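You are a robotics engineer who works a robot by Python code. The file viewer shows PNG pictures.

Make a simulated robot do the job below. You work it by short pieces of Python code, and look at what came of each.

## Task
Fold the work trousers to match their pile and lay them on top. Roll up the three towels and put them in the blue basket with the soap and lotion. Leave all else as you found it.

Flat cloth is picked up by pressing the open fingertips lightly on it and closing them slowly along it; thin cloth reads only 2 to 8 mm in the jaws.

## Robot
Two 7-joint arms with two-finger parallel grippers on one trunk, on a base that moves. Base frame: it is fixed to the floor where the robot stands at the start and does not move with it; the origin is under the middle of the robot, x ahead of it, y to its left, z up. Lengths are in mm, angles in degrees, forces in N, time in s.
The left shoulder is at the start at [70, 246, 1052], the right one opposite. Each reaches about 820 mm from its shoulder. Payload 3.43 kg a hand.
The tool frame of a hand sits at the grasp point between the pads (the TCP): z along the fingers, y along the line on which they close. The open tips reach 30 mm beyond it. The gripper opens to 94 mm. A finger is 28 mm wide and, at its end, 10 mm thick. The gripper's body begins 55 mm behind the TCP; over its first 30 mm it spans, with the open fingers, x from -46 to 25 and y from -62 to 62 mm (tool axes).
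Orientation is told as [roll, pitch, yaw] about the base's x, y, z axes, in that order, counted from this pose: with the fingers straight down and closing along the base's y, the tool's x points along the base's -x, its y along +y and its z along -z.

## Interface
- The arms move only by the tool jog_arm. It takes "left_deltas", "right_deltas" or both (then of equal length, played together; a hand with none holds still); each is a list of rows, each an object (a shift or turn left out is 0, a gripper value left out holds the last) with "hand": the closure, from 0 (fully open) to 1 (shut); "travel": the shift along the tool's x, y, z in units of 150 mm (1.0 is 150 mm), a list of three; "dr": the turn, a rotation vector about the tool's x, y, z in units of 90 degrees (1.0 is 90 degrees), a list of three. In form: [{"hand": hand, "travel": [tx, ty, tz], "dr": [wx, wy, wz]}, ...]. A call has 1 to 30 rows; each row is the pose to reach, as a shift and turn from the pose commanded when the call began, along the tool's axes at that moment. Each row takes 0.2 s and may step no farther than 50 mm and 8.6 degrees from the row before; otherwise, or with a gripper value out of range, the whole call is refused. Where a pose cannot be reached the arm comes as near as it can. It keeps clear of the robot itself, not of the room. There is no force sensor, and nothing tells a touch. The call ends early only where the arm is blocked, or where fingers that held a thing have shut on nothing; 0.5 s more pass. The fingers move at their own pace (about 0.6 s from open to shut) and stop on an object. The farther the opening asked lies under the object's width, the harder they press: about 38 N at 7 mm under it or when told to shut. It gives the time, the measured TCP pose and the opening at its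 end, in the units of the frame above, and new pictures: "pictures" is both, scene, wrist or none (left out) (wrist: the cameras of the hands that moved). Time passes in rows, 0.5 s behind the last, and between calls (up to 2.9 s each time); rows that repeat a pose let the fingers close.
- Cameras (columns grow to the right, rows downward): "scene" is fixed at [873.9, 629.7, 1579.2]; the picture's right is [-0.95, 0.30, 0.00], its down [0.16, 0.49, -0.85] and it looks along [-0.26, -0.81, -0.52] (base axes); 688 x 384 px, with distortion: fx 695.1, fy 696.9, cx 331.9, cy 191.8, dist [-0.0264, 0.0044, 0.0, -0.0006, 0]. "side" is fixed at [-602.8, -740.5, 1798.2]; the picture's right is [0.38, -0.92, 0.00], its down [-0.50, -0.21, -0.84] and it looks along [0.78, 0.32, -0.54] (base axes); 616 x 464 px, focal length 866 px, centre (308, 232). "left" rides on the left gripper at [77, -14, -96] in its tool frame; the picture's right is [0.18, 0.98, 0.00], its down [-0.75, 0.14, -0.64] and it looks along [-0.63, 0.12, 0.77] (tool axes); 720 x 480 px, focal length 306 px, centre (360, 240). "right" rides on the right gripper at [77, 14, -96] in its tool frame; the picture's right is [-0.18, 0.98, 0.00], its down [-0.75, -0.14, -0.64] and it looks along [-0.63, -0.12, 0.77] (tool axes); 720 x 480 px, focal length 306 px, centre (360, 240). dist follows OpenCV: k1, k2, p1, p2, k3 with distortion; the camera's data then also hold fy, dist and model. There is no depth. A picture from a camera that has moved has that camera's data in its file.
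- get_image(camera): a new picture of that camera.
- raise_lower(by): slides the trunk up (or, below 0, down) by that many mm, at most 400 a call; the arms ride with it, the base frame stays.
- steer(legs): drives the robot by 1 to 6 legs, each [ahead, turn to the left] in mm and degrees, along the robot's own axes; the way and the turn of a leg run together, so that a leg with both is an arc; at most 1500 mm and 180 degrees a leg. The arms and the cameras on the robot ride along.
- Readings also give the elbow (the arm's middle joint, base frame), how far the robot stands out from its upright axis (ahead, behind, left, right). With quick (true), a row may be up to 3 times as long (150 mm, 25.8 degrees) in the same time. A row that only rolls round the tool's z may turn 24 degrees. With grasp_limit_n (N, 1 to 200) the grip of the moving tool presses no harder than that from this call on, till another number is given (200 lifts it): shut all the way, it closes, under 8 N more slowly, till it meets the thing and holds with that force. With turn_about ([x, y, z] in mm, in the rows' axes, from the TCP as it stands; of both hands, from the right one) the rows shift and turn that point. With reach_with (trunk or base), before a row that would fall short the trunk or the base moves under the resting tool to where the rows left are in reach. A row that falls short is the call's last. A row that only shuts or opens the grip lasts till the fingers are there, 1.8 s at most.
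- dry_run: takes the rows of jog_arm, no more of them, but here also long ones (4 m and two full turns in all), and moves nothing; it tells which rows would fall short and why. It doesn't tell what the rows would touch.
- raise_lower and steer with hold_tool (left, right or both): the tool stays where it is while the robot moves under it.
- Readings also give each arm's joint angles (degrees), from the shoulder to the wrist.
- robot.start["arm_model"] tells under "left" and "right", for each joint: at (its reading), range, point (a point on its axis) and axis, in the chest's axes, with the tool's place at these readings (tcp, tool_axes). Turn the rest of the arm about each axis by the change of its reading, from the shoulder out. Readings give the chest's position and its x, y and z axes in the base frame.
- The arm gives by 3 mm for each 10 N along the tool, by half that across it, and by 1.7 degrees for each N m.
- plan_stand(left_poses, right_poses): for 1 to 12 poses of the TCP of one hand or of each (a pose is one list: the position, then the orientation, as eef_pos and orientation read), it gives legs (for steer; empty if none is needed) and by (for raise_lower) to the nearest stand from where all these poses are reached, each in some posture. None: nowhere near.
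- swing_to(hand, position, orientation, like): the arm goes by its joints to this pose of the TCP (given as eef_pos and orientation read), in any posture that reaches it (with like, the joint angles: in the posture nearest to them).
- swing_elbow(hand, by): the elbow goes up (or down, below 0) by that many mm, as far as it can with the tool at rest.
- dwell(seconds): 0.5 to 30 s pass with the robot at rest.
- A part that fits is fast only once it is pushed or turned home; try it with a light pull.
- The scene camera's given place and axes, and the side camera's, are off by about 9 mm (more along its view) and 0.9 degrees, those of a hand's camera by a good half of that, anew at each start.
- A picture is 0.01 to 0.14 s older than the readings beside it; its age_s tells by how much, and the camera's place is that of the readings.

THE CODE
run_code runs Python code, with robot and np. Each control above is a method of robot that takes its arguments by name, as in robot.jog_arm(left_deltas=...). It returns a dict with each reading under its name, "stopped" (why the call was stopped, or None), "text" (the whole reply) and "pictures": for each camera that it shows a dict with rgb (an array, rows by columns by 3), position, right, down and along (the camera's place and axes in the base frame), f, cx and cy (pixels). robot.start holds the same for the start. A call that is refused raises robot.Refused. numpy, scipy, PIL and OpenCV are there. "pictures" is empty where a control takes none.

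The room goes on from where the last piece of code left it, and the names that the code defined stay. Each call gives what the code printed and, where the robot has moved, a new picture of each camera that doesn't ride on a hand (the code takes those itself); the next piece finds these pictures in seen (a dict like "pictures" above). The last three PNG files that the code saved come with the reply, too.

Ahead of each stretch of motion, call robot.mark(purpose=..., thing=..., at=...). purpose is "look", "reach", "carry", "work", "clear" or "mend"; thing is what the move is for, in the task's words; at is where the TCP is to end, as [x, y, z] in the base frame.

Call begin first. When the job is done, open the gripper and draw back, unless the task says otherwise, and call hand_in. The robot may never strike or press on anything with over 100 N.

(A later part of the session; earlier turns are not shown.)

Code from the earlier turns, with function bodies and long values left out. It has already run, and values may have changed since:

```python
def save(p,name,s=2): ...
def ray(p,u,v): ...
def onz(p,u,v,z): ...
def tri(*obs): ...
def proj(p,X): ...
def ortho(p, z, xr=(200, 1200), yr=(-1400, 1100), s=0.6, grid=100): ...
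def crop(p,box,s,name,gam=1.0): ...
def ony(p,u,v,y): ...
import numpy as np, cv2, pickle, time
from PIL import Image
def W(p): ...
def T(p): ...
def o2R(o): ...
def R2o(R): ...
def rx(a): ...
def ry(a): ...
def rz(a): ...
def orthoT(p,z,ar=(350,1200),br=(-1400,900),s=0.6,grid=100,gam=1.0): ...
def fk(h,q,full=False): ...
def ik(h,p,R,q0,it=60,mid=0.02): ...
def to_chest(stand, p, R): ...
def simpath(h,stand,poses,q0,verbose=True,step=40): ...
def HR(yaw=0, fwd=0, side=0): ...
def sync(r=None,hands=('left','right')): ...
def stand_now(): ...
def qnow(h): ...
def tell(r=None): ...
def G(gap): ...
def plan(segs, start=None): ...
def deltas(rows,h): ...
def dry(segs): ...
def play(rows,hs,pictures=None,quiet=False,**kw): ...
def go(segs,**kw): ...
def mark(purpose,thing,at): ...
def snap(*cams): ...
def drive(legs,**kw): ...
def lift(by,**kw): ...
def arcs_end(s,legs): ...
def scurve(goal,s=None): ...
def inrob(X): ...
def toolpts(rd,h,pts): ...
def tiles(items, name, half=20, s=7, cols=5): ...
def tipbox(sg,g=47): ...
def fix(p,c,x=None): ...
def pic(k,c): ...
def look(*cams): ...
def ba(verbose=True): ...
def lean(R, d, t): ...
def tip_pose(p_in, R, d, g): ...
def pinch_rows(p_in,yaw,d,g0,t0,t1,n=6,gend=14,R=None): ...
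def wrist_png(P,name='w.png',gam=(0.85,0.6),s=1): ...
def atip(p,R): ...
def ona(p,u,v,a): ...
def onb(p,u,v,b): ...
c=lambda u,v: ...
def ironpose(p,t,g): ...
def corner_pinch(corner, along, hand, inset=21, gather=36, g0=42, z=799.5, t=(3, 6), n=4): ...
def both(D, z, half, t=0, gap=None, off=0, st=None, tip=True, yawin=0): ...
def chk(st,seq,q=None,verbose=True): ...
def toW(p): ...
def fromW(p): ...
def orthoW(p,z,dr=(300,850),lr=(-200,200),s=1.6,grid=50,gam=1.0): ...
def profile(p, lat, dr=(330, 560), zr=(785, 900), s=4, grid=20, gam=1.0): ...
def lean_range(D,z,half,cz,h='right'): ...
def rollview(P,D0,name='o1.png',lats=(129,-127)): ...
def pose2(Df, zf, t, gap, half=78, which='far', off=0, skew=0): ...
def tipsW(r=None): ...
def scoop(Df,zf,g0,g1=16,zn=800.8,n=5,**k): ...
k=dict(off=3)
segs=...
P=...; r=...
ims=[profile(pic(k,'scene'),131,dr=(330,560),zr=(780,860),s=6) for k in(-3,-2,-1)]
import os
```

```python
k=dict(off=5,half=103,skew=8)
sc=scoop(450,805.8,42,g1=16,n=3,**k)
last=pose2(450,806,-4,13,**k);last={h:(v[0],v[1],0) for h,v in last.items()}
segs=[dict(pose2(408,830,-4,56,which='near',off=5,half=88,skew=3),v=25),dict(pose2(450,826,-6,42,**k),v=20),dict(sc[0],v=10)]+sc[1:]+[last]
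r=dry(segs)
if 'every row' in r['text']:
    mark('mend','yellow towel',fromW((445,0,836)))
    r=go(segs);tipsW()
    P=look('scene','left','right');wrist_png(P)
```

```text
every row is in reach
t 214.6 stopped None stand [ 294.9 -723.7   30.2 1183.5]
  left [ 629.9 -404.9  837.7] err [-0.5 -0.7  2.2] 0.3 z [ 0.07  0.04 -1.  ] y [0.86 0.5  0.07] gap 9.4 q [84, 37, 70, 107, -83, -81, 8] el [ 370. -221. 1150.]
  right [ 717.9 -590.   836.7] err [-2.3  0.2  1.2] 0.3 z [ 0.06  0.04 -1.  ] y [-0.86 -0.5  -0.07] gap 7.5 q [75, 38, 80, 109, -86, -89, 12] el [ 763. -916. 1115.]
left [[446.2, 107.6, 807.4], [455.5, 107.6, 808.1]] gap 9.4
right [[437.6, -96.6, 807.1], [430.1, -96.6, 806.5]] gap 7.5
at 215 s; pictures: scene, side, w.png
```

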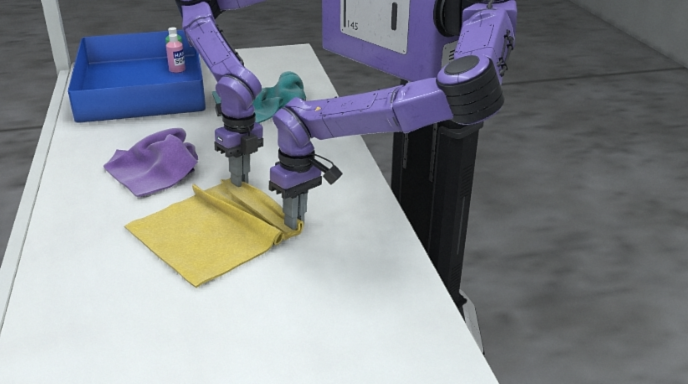

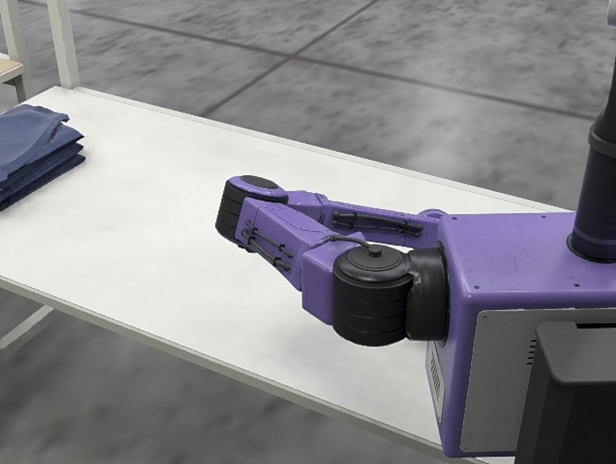

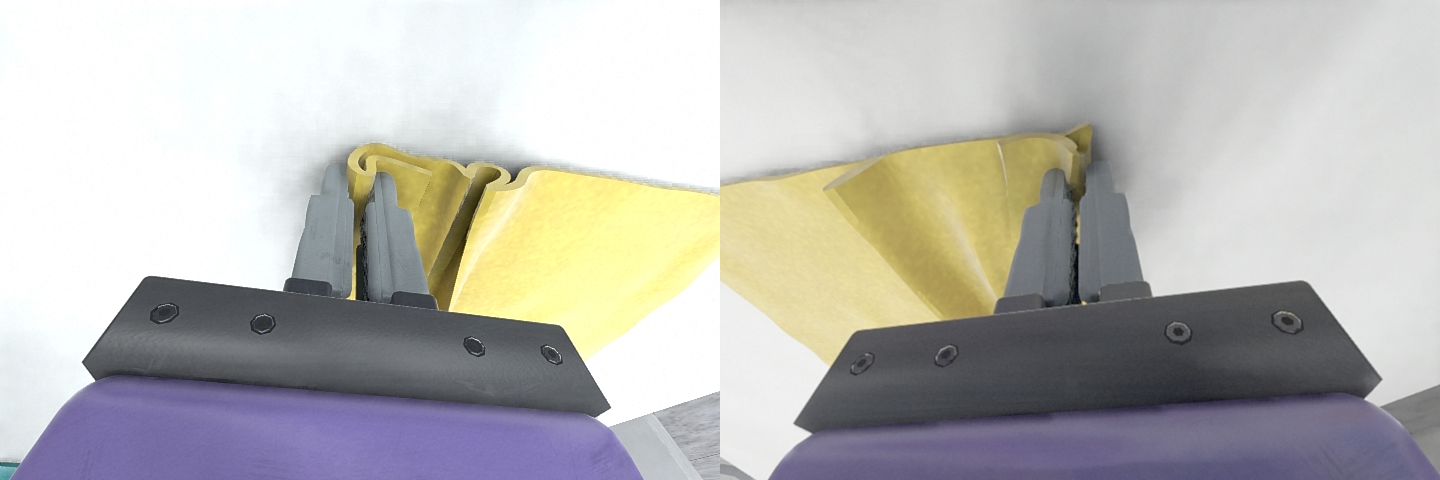

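```python
mark('work','yellow towel',fromW((366,0,858)))
r=go([dict(both(425,818,103,-8,0,off=5),v=25),dict(both(364,824,104,-6,0,off=5),v=30),both(366,832,104,8,0,off=5)]);tipsW()
P=look('scene','left','right');wrist_png(P);rollview(P,390,lats=(133,-123))
```

```text
t 216.7 stopped None stand [ 295.6 -723.2   30.2 1182.1]
  left [ 561.1 -443.2  861.8] err [-0.3 -0.1  0.1] 0.3 z [-0.12 -0.07 -0.99] y [ 0.86  0.49 -0.14] gap 6.6 q [87, 40, 70, 117, -68, -88, 12] el [ 354. -211. 1160.]
  right [ 664.4 -623.3  861.2] err [-1.6 -0.4 -0.5] 0.4 z [-0.12 -0.06 -0.99] y [-0.86 -0.5   0.14] gap 4.5 q [78, 41, 80, 117, -70, -95, 16] el [ 764. -928. 1127.]
left [[362.5, 109.2, 832.6], [369.0, 109.2, 831.6]] gap 6.6
right [[366.8, -98.3, 831.2], [362.3, -98.4, 831.8]] gap 4.5
at 217 s; pictures: scene, side, w.png, o1.png
```

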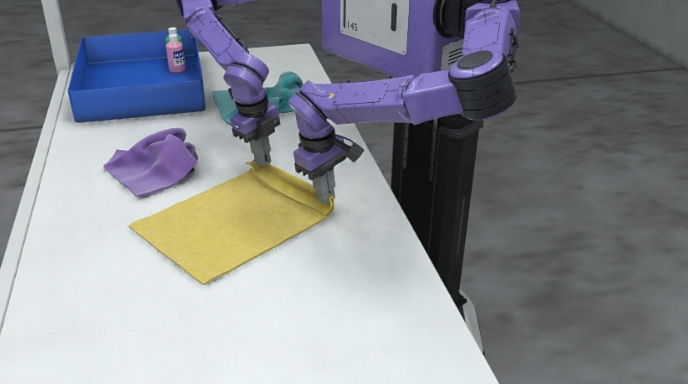

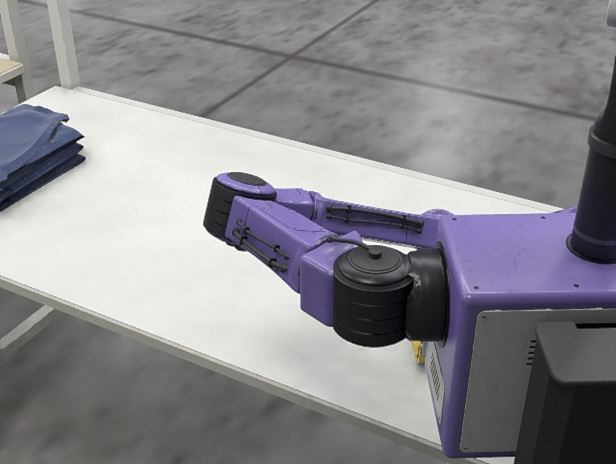

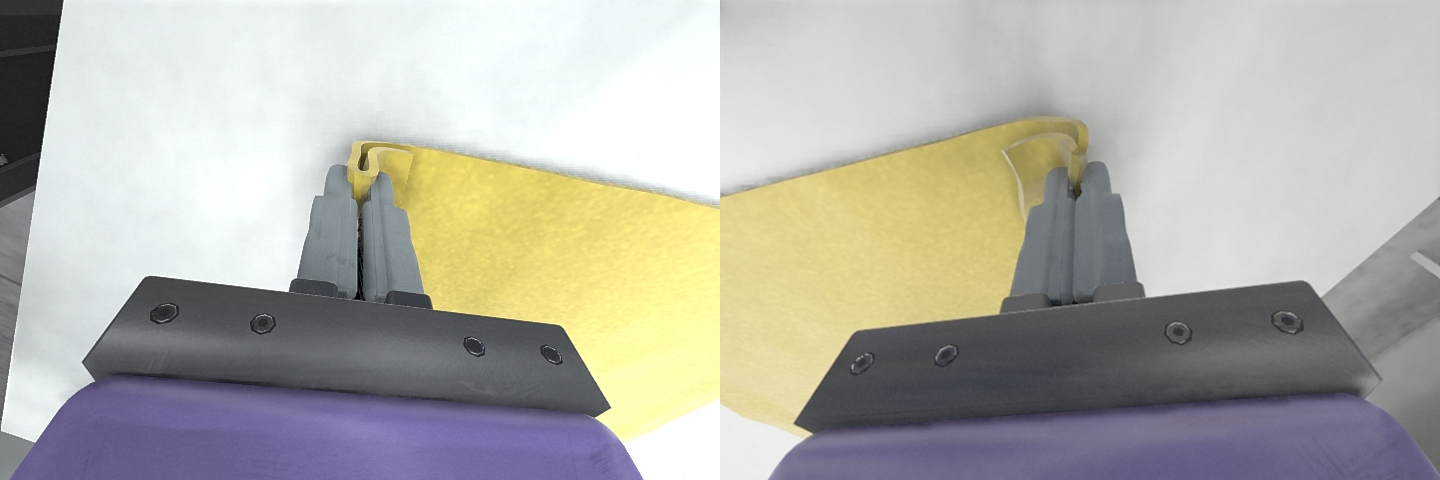

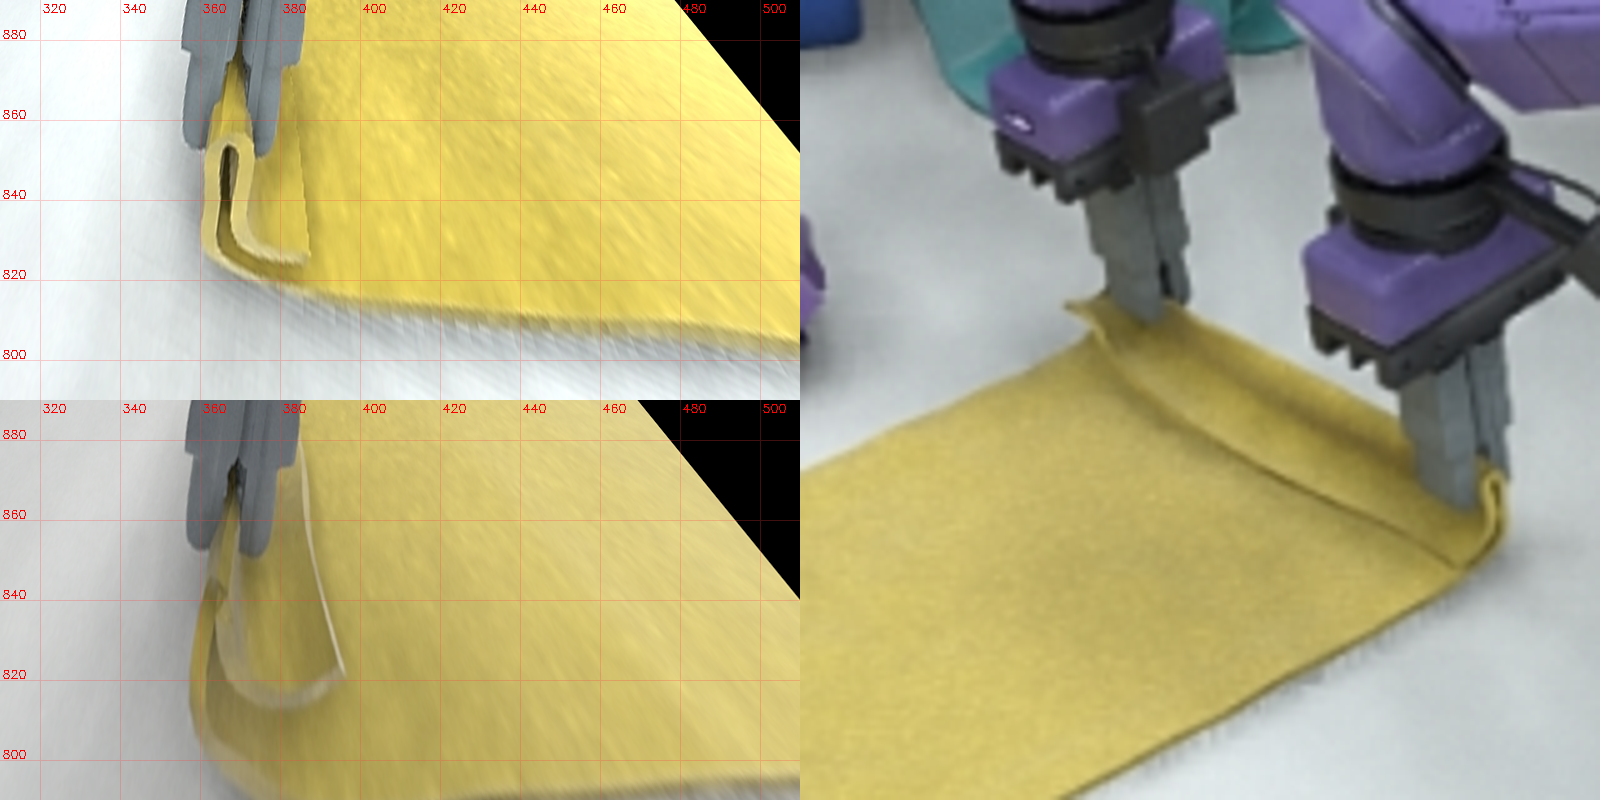

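```python
segs=[both(375,842,104.5,24,0,off=5),both(390,838,105,44,0,off=5),both(402,828,105,56,0,off=5),both(409,821,105,62,0,off=5)]
r=dry(segs)
if 'every row' in r['text']:
    mark('work','yellow towel',fromW((435,0,835)))
    r=go(segs);tipsW()
    P=look('scene','left','right');wrist_png(P);rollview(P,400,lats=(133,-123))
```

```text
every row is in reach
t 219.1 stopped None stand [ 295.8 -723.2   30.2 1181.3]
  left [ 617.8 -409.2  835.2] err [0.4 0.2 0.1] 0.4 z [-0.76 -0.44 -0.48] y [ 0.41  0.24 -0.88] gap 5.0 q [75, 6, 60, 40, 16, -146, 0] el [ 470. -334. 1092.]
  right [ 722.  -590.   834.9] err [-0.9  1.  -0.2] 0.5 z [-0.77 -0.44 -0.47] y [-0.41 -0.24  0.88] gap 4.3 q [73, 5, 66, 38, 15, -150, 5] el [ 716. -761. 1083.]
left [[408.4, 110.0, 823.1], [410.8, 110.0, 818.7]] gap 5.0
right [[409.7, -98.5, 818.8], [407.7, -98.5, 822.6]] gap 4.3
at 219 s; pictures: scene, side, w.png, o1.png
```

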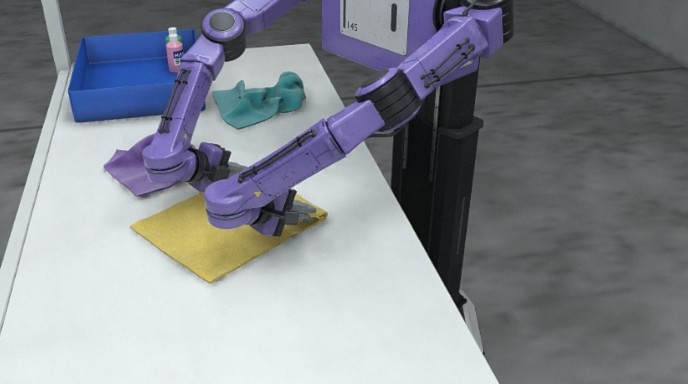

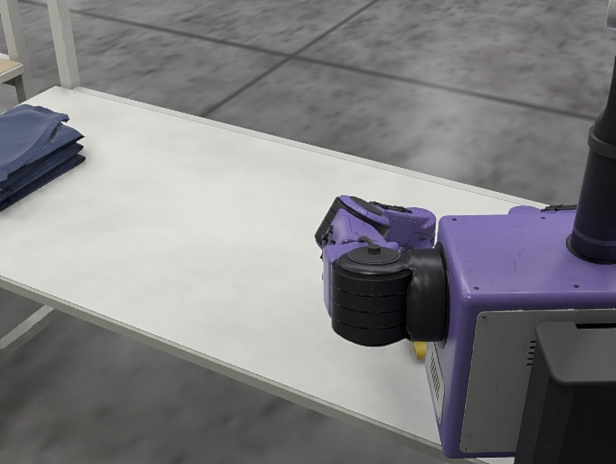

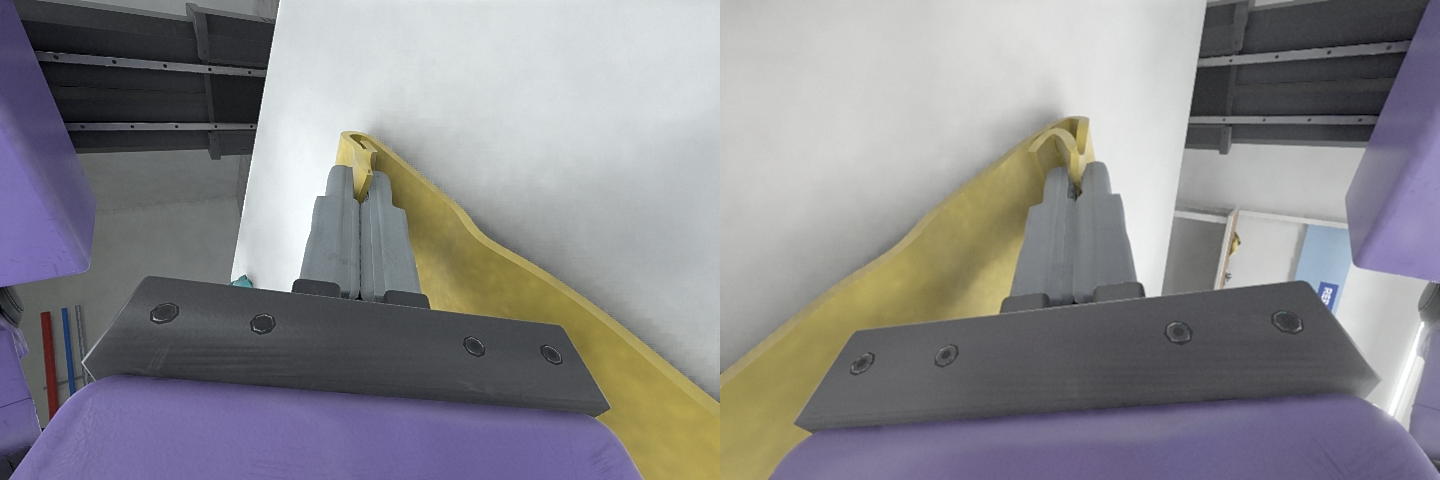

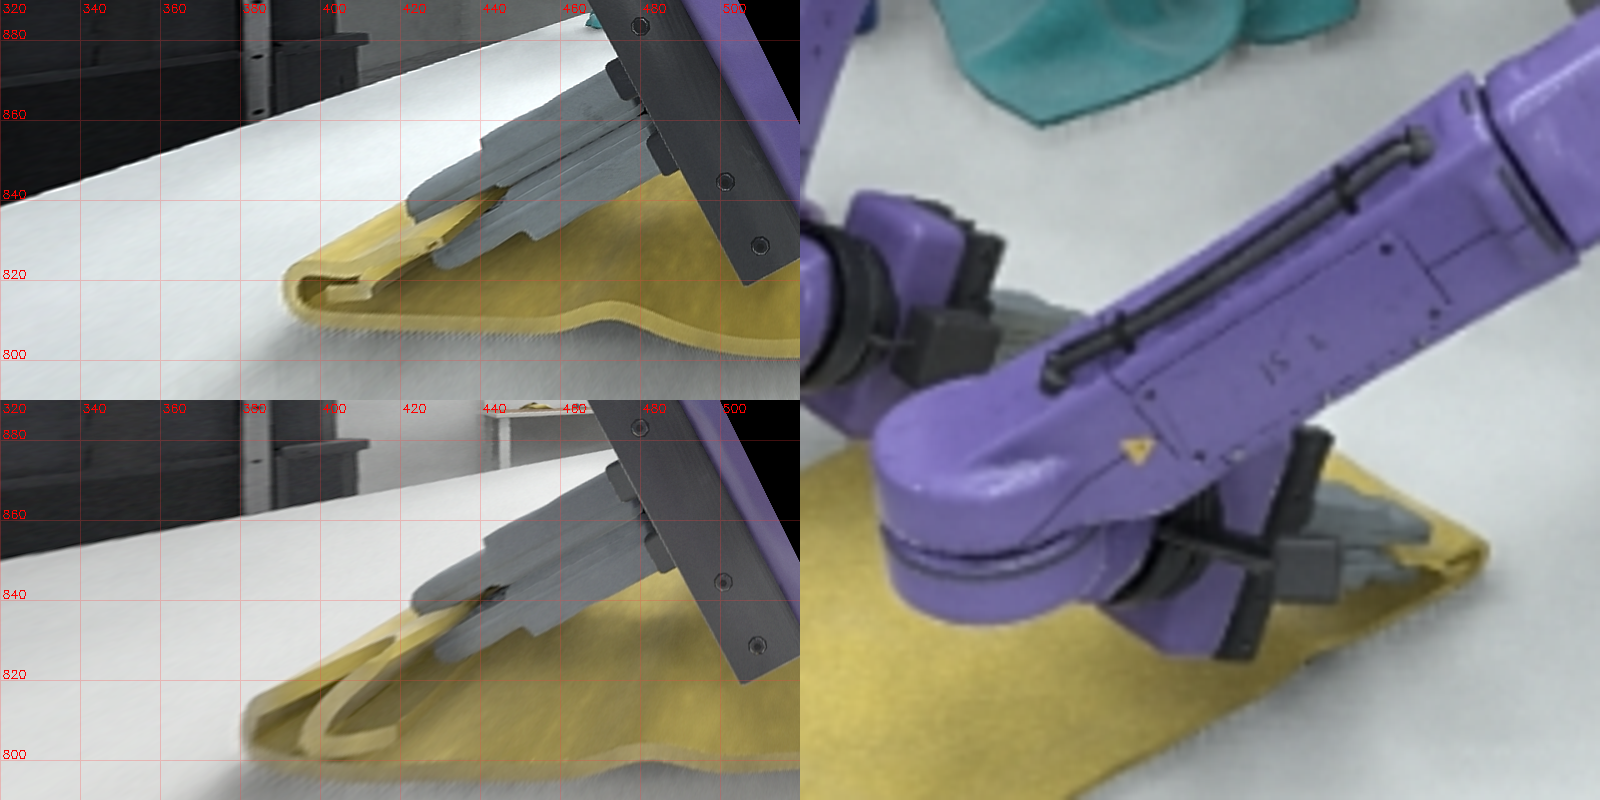

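```python
segs=[both(417,820,105,61,0,off=5),pose2(419,818.5,60,16,half=105,off=5)]
r=dry(segs)
if 'every row' in r['text']:
    mark('work','yellow towel',fromW((442,0,838)))
    r=go(segs);tipsW()
    P=look('scene','left','right');rollview(P,400,lats=(131,-123))
```

```text
every row is in reach
t 220.2 stopped None stand [ 295.8 -723.    30.2 1181.3]
  left [ 621.6 -405.9  840.4] err [-0.5  0.7 -0. ] 0.0 z [-0.75 -0.44 -0.5 ] y [ 0.43  0.25 -0.87] gap 16.0 q [76, 6, 61, 42, 14, -144, -1] el [ 470. -329. 1099.]
  right [ 727.2 -588.   839.4] err [-0.5  0.2 -1. ] 0.3 z [-0.75 -0.44 -0.5 ] y [-0.43 -0.25  0.87] gap 16.2 q [74, 5, 66, 39, 13, -149, 4] el [ 717. -761. 1088.]
left [[411.0, 110.8, 832.3], [419.0, 110.8, 818.5]] gap 16.0
right [[418.6, -99.7, 817.5], [410.6, -99.7, 831.6]] gap 16.2
at 220 s; pictures: scene, side, o1.png
```

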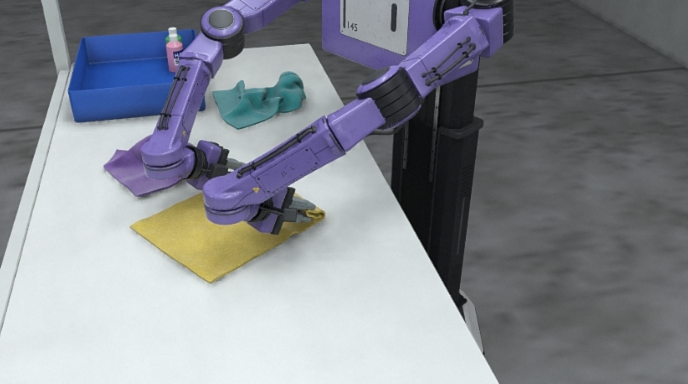

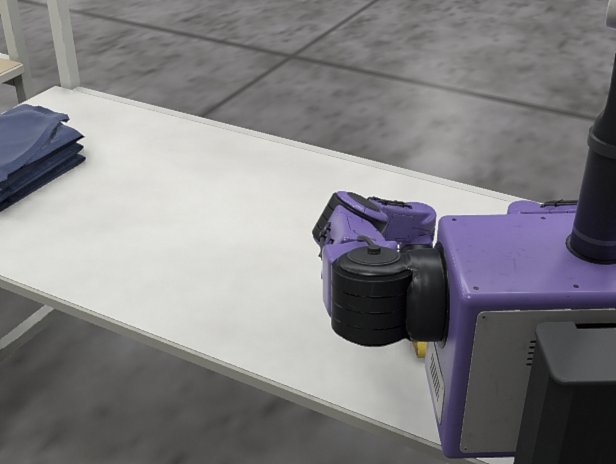

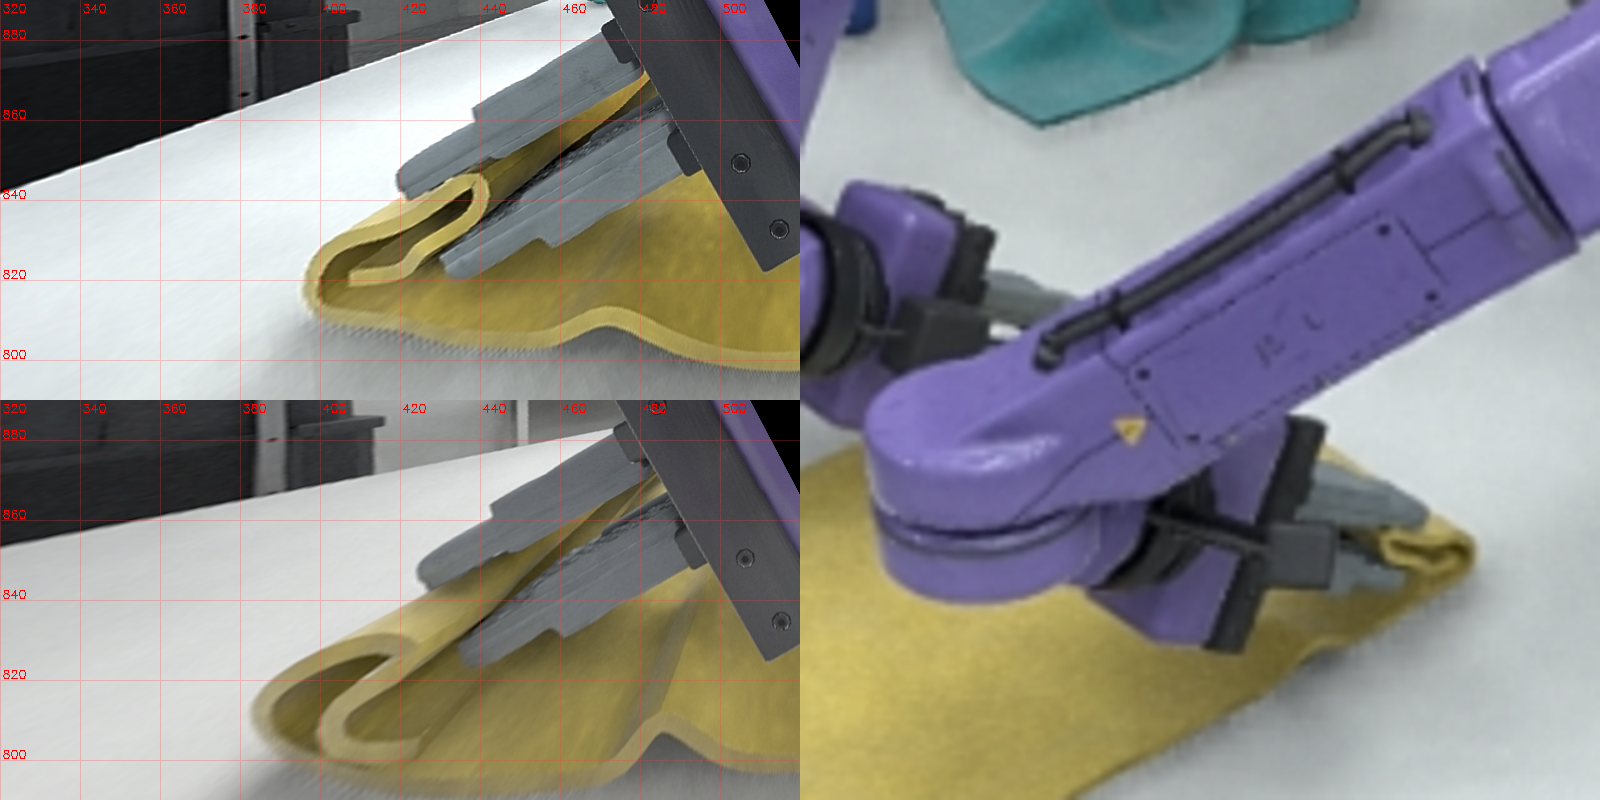

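```python
segs=[pose2(430,818,56,24,half=105,off=5),pose2(444,817,50,28,half=105,off=5)]
mark('clear','yellow towel',fromW((458,0,847)))
r=go(segs);tipsW()
P=look('scene','left','right');rollview(P,410,lats=(131,-120))
```

```text
t 221.4 stopped None stand [ 296.  -722.9   30.2 1181.3]
  left [ 637.2 -397.   846.7] err [ 0.4  1.1 -0.3] 0.1 z [-0.66 -0.39 -0.64] y [ 0.55  0.32 -0.77] gap 28.0 q [80, 11, 64, 50, -2, -130, -8] el [ 463. -308. 1119.]
  right [ 741.8 -579.6  846.8] err [-0.6 -0.  -0.2] 0.2 z [-0.66 -0.39 -0.64] y [-0.56 -0.32  0.77] gap 28.2 q [77, 11, 71, 49, -6, -134, -4] el [ 735. -782. 1107.]
left [[426.9, 110.8, 838.2], [444.9, 110.8, 816.7]] gap 28.0
right [[443.5, -99.8, 816.7], [425.4, -99.8, 838.3]] gap 28.2
at 221 s; pictures: scene, side, o1.png
```

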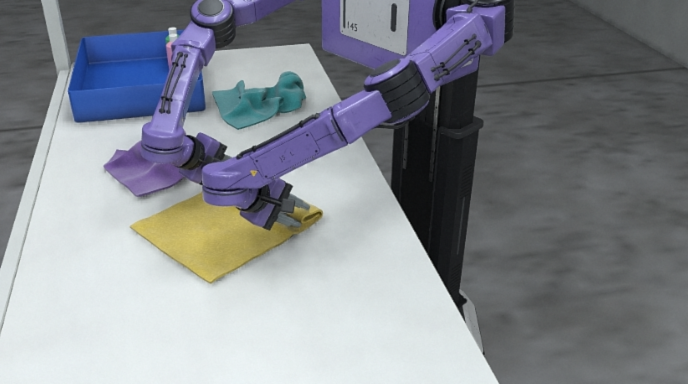

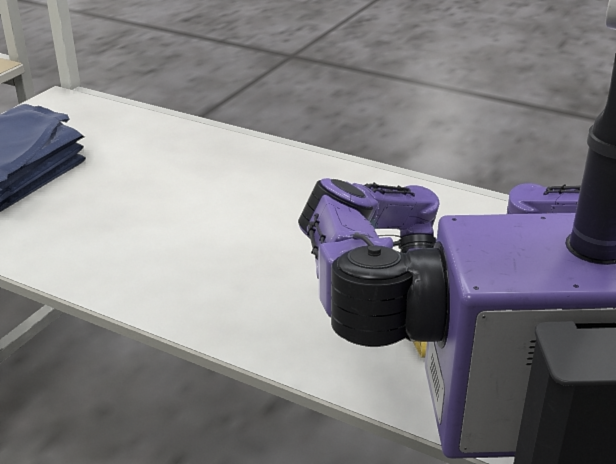

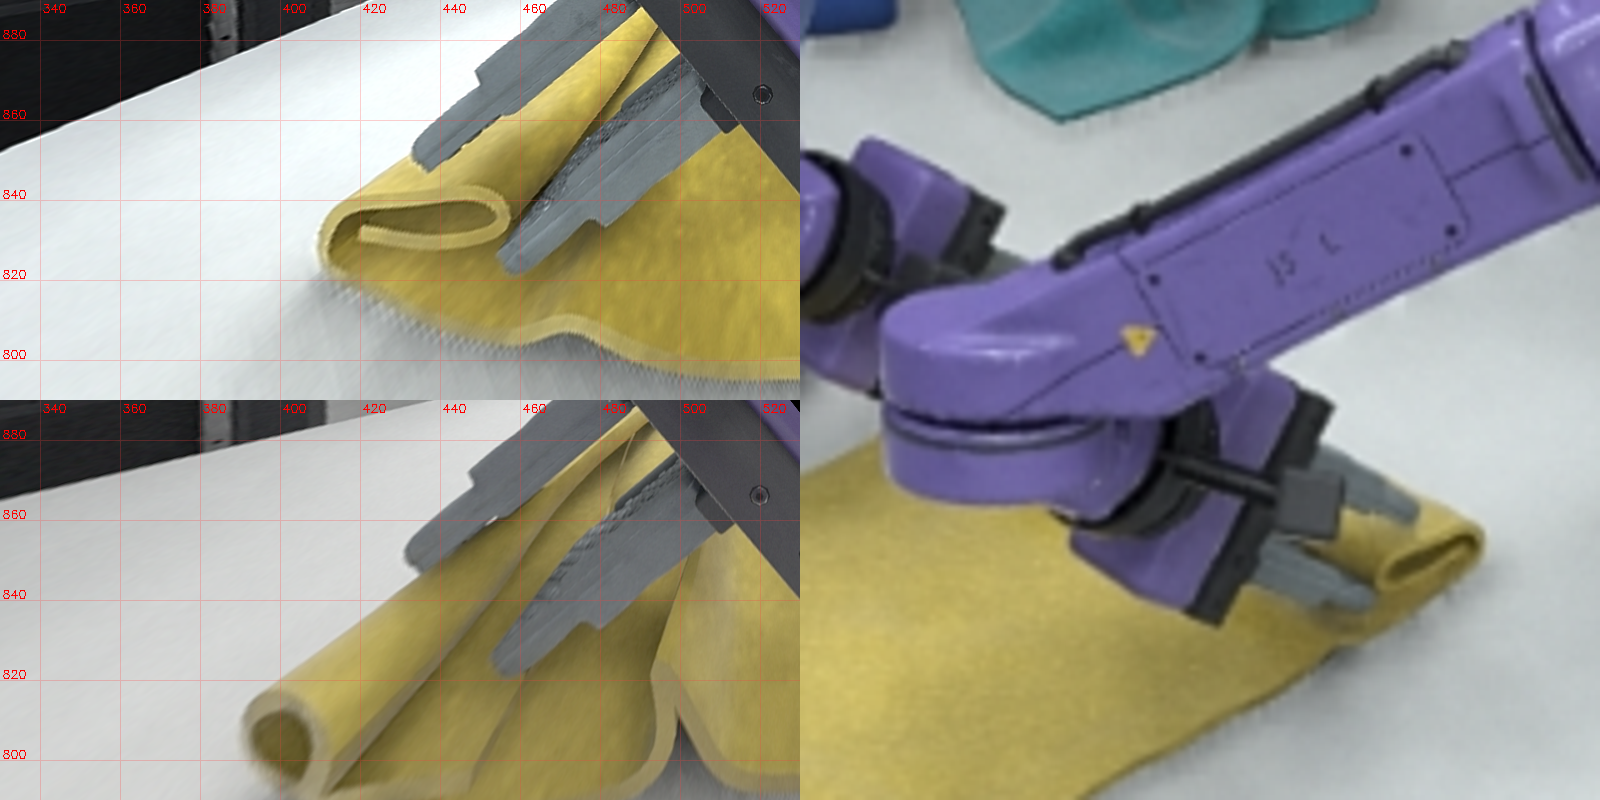

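```python
wrist_png(P)
a=Image.fromarray(P['left']['rgb']).crop((260,60,560,320)).resize((900,780),Image.BICUBIC)
b=Image.fromarray((255*(P['right']['rgb']/255.)**.7).astype(np.uint8)).crop((160,60,460,320)).resize((900,780),Image.BICUBIC)
Image.fromarray(np.hstack([np.array(a),np.array(b)])).save('o2.png')
```

```text
at 221 s; pictures: w.png, o2.png
```

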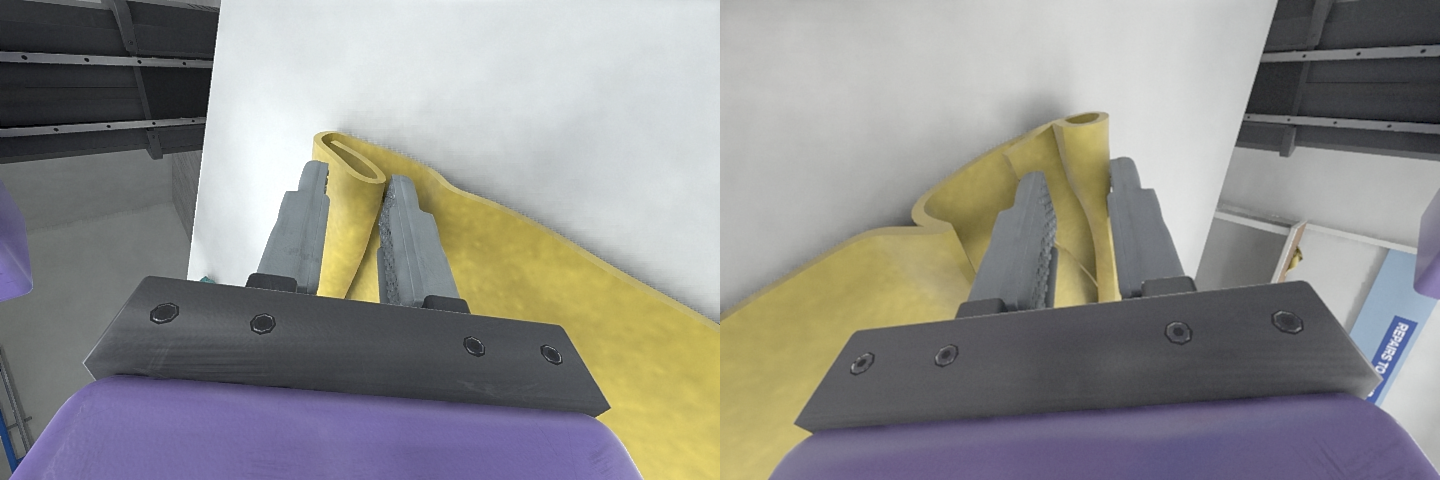

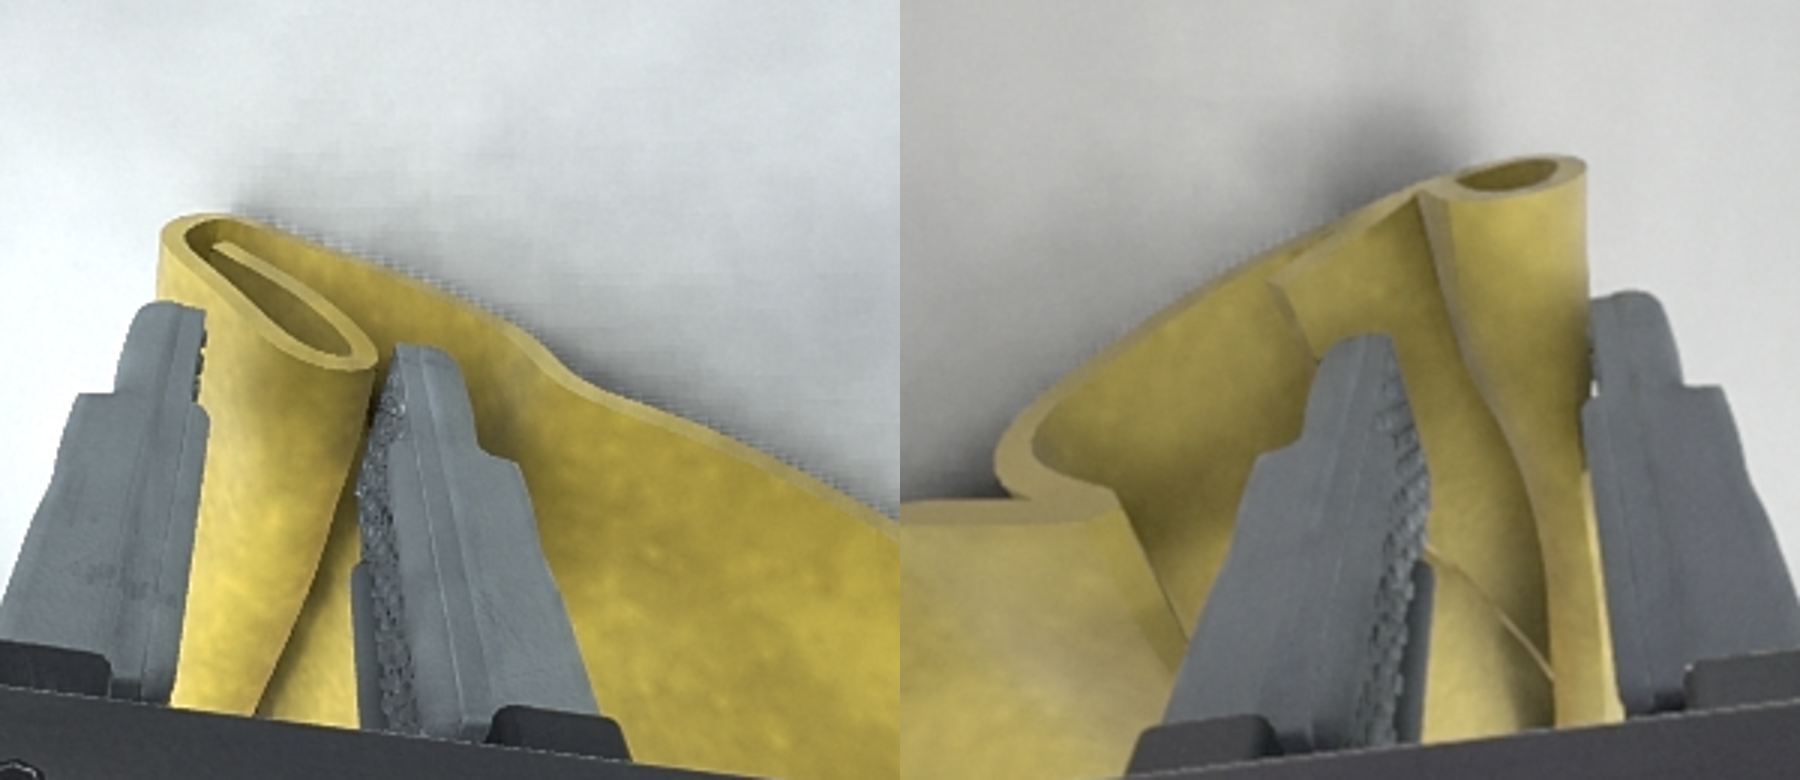

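```python
segs=[pose2(455,826,44,30,half=105,off=5),pose2(462,842,30,40,half=105,off=5),pose2(458,858,12,50,half=104,off=5),pose2(450,862,-4,56,half=103,off=5)]
mark('clear','yellow towel',fromW((420,0,890)))
r=go(segs);tipsW()
P=look('scene','left','right');rollview(P,420,lats=(128,-120));wrist_png(P)
Image.fromarray(np.hstack([orthoW(P['left'],812,dr=(350,550),lr=(0,170),s=3.5,grid=20),orthoW(P['right'],812,dr=(350,550),lr=(-170,0),s=3.5,grid=20,gam=.7)])).save('o2.png')
```

```text
t 223.6 stopped None stand [ 296.1 -723.    30.2 1185.7]
  left [ 605.2 -418.5  890.1] err [0.2 0.4 0.1] 0.1 z [ 0.06  0.03 -1.  ] y [0.86 0.5  0.07] gap 56.0 q [94, 40, 68, 117, -76, -83, 13] el [ 359. -213. 1191.]
  right [ 708.  -597.2  889.2] err [-0.5 -0.2 -0.8] 0.2 z [ 0.06  0.04 -1.  ] y [-0.86 -0.5  -0.07] gap 56.2 q [88, 39, 73, 116, -78, -88, 15] el [ 770. -919. 1171.]
left [[394.5, 108.2, 858.3], [450.3, 108.2, 862.1]] gap 56.0
right [[449.6, -97.8, 861.3], [393.6, -97.8, 857.2]] gap 56.2
at 224 s; pictures: scene, side, o1.png, w.png, o2.png
```

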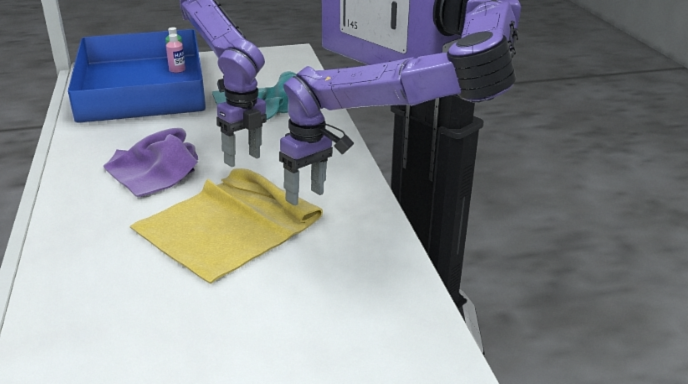

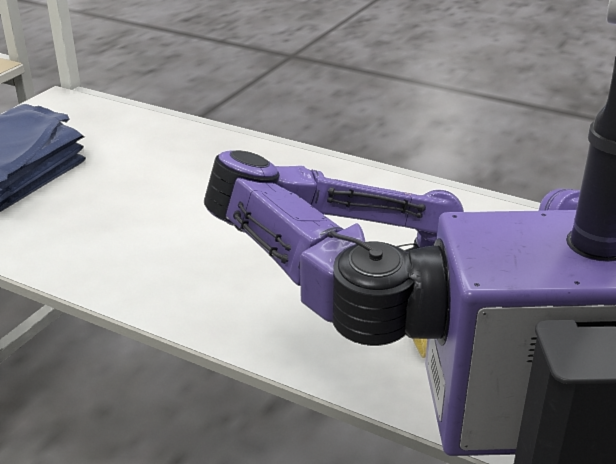

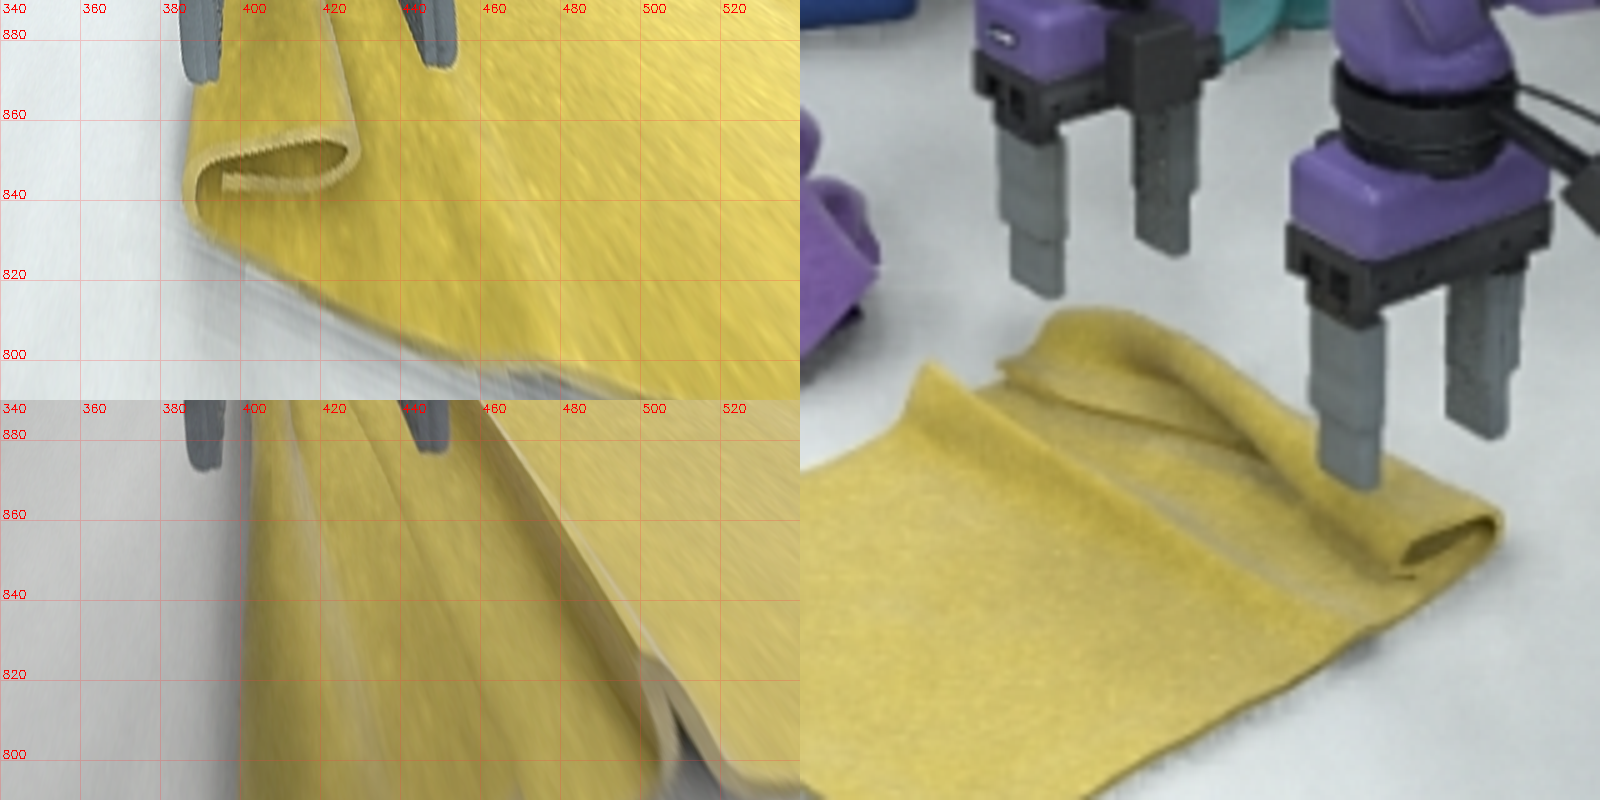

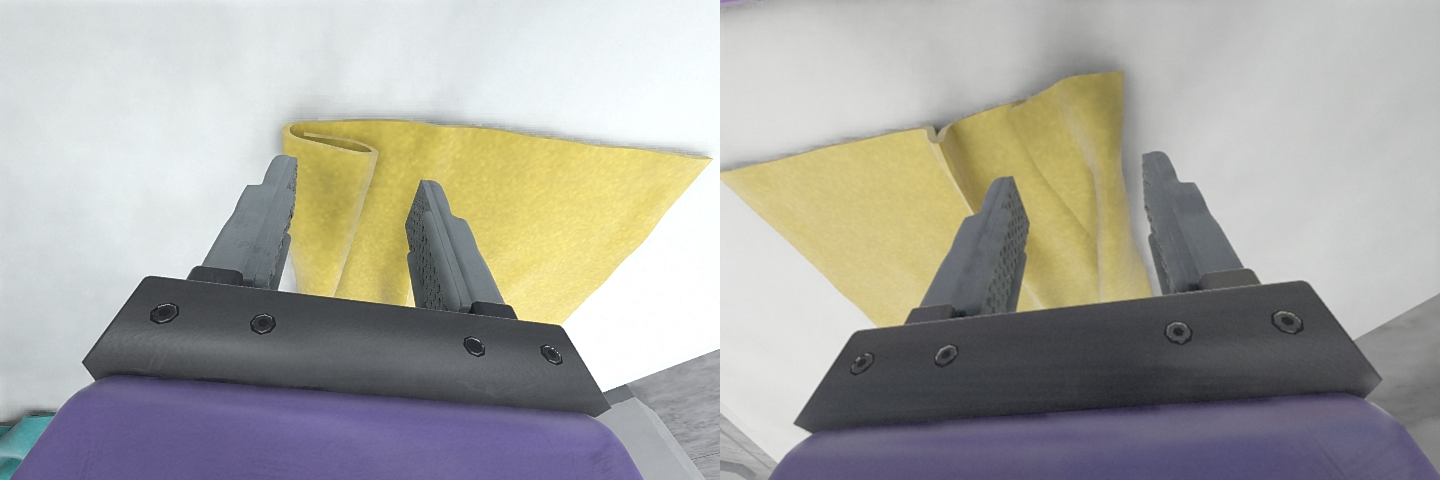

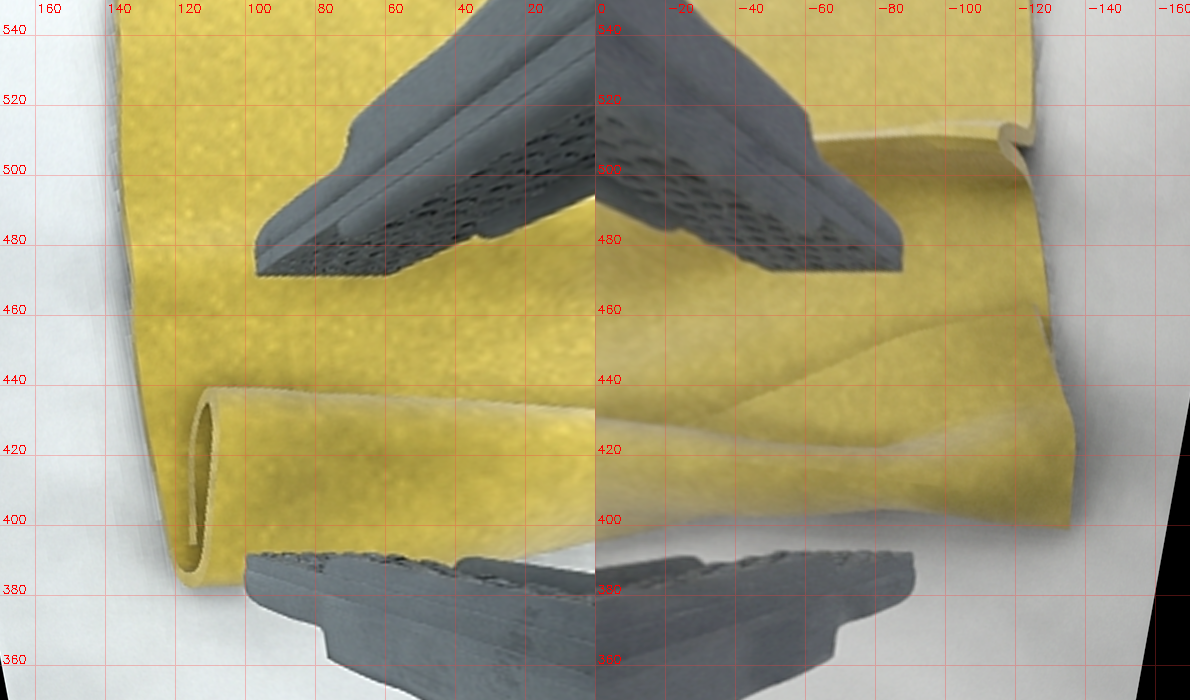

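```python
def R_(d): return {k:v for k,v in d.items() if k!='left'}
def L_(d): return {k:v for k,v in d.items() if k!='right'}
def shut(d): return {h:((v[0],v[1],0) if h in('left','right') else v) for h,v in d.items()}
k=dict(off=0,half=104)
sc=scoop(437,805.8,46,g1=16,n=3,**k)
segs=[dict(pose2(437,830,-6,46,**k),v=25),dict(sc[0],v=10)]+sc[1:]+[shut(pose2(437,806,-4,13,**k))]
segs=[R_(s) for s in segs]
segs2=[R_(s) for s in [dict(both(415,820,102,0,0),v=25),dict(both(390,828,100,8,0),v=25),both(392,838,99,28,0)]]
r=dry(segs+segs2)
if 'every row' in r['text']:
    mark('mend','yellow towel',fromW((432,-104,836)))
    r=go(segs+segs2);tipsW()
    P=look('scene','left','right');rollview(P,420,lats=(120,-125));wrist_png(P)
```

```text
every row is in reach
t 227.0 stopped None stand [ 296.1 -722.7   30.2 1183.1]
  left [ 605.3 -418.1  890. ] err [0.4 0.8 0. ] 0.2 z [ 0.06  0.03 -1.  ] y [0.86 0.5  0.07] gap 56.0 q [94, 40, 68, 117, -76, -84, 13] el [ 358. -213. 1190.]
  right [ 696.3 -604.2  863.6] err [-0.8  0.6 -0.9] 0.2 z [-0.4  -0.24 -0.88] y [-0.76 -0.45  0.47] gap 7.0 q [84, 30, 73, 93, -40, -101, 0] el [ 768. -875. 1147.]
left [[394.8, 108.6, 858.2], [450.6, 108.6, 861.9]] gap 56.0
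right [[394.8, -98.2, 835.4], [388.6, -98.2, 838.7]] gap 7.0
at 227 s; pictures: scene, side, o1.png, w.png
```

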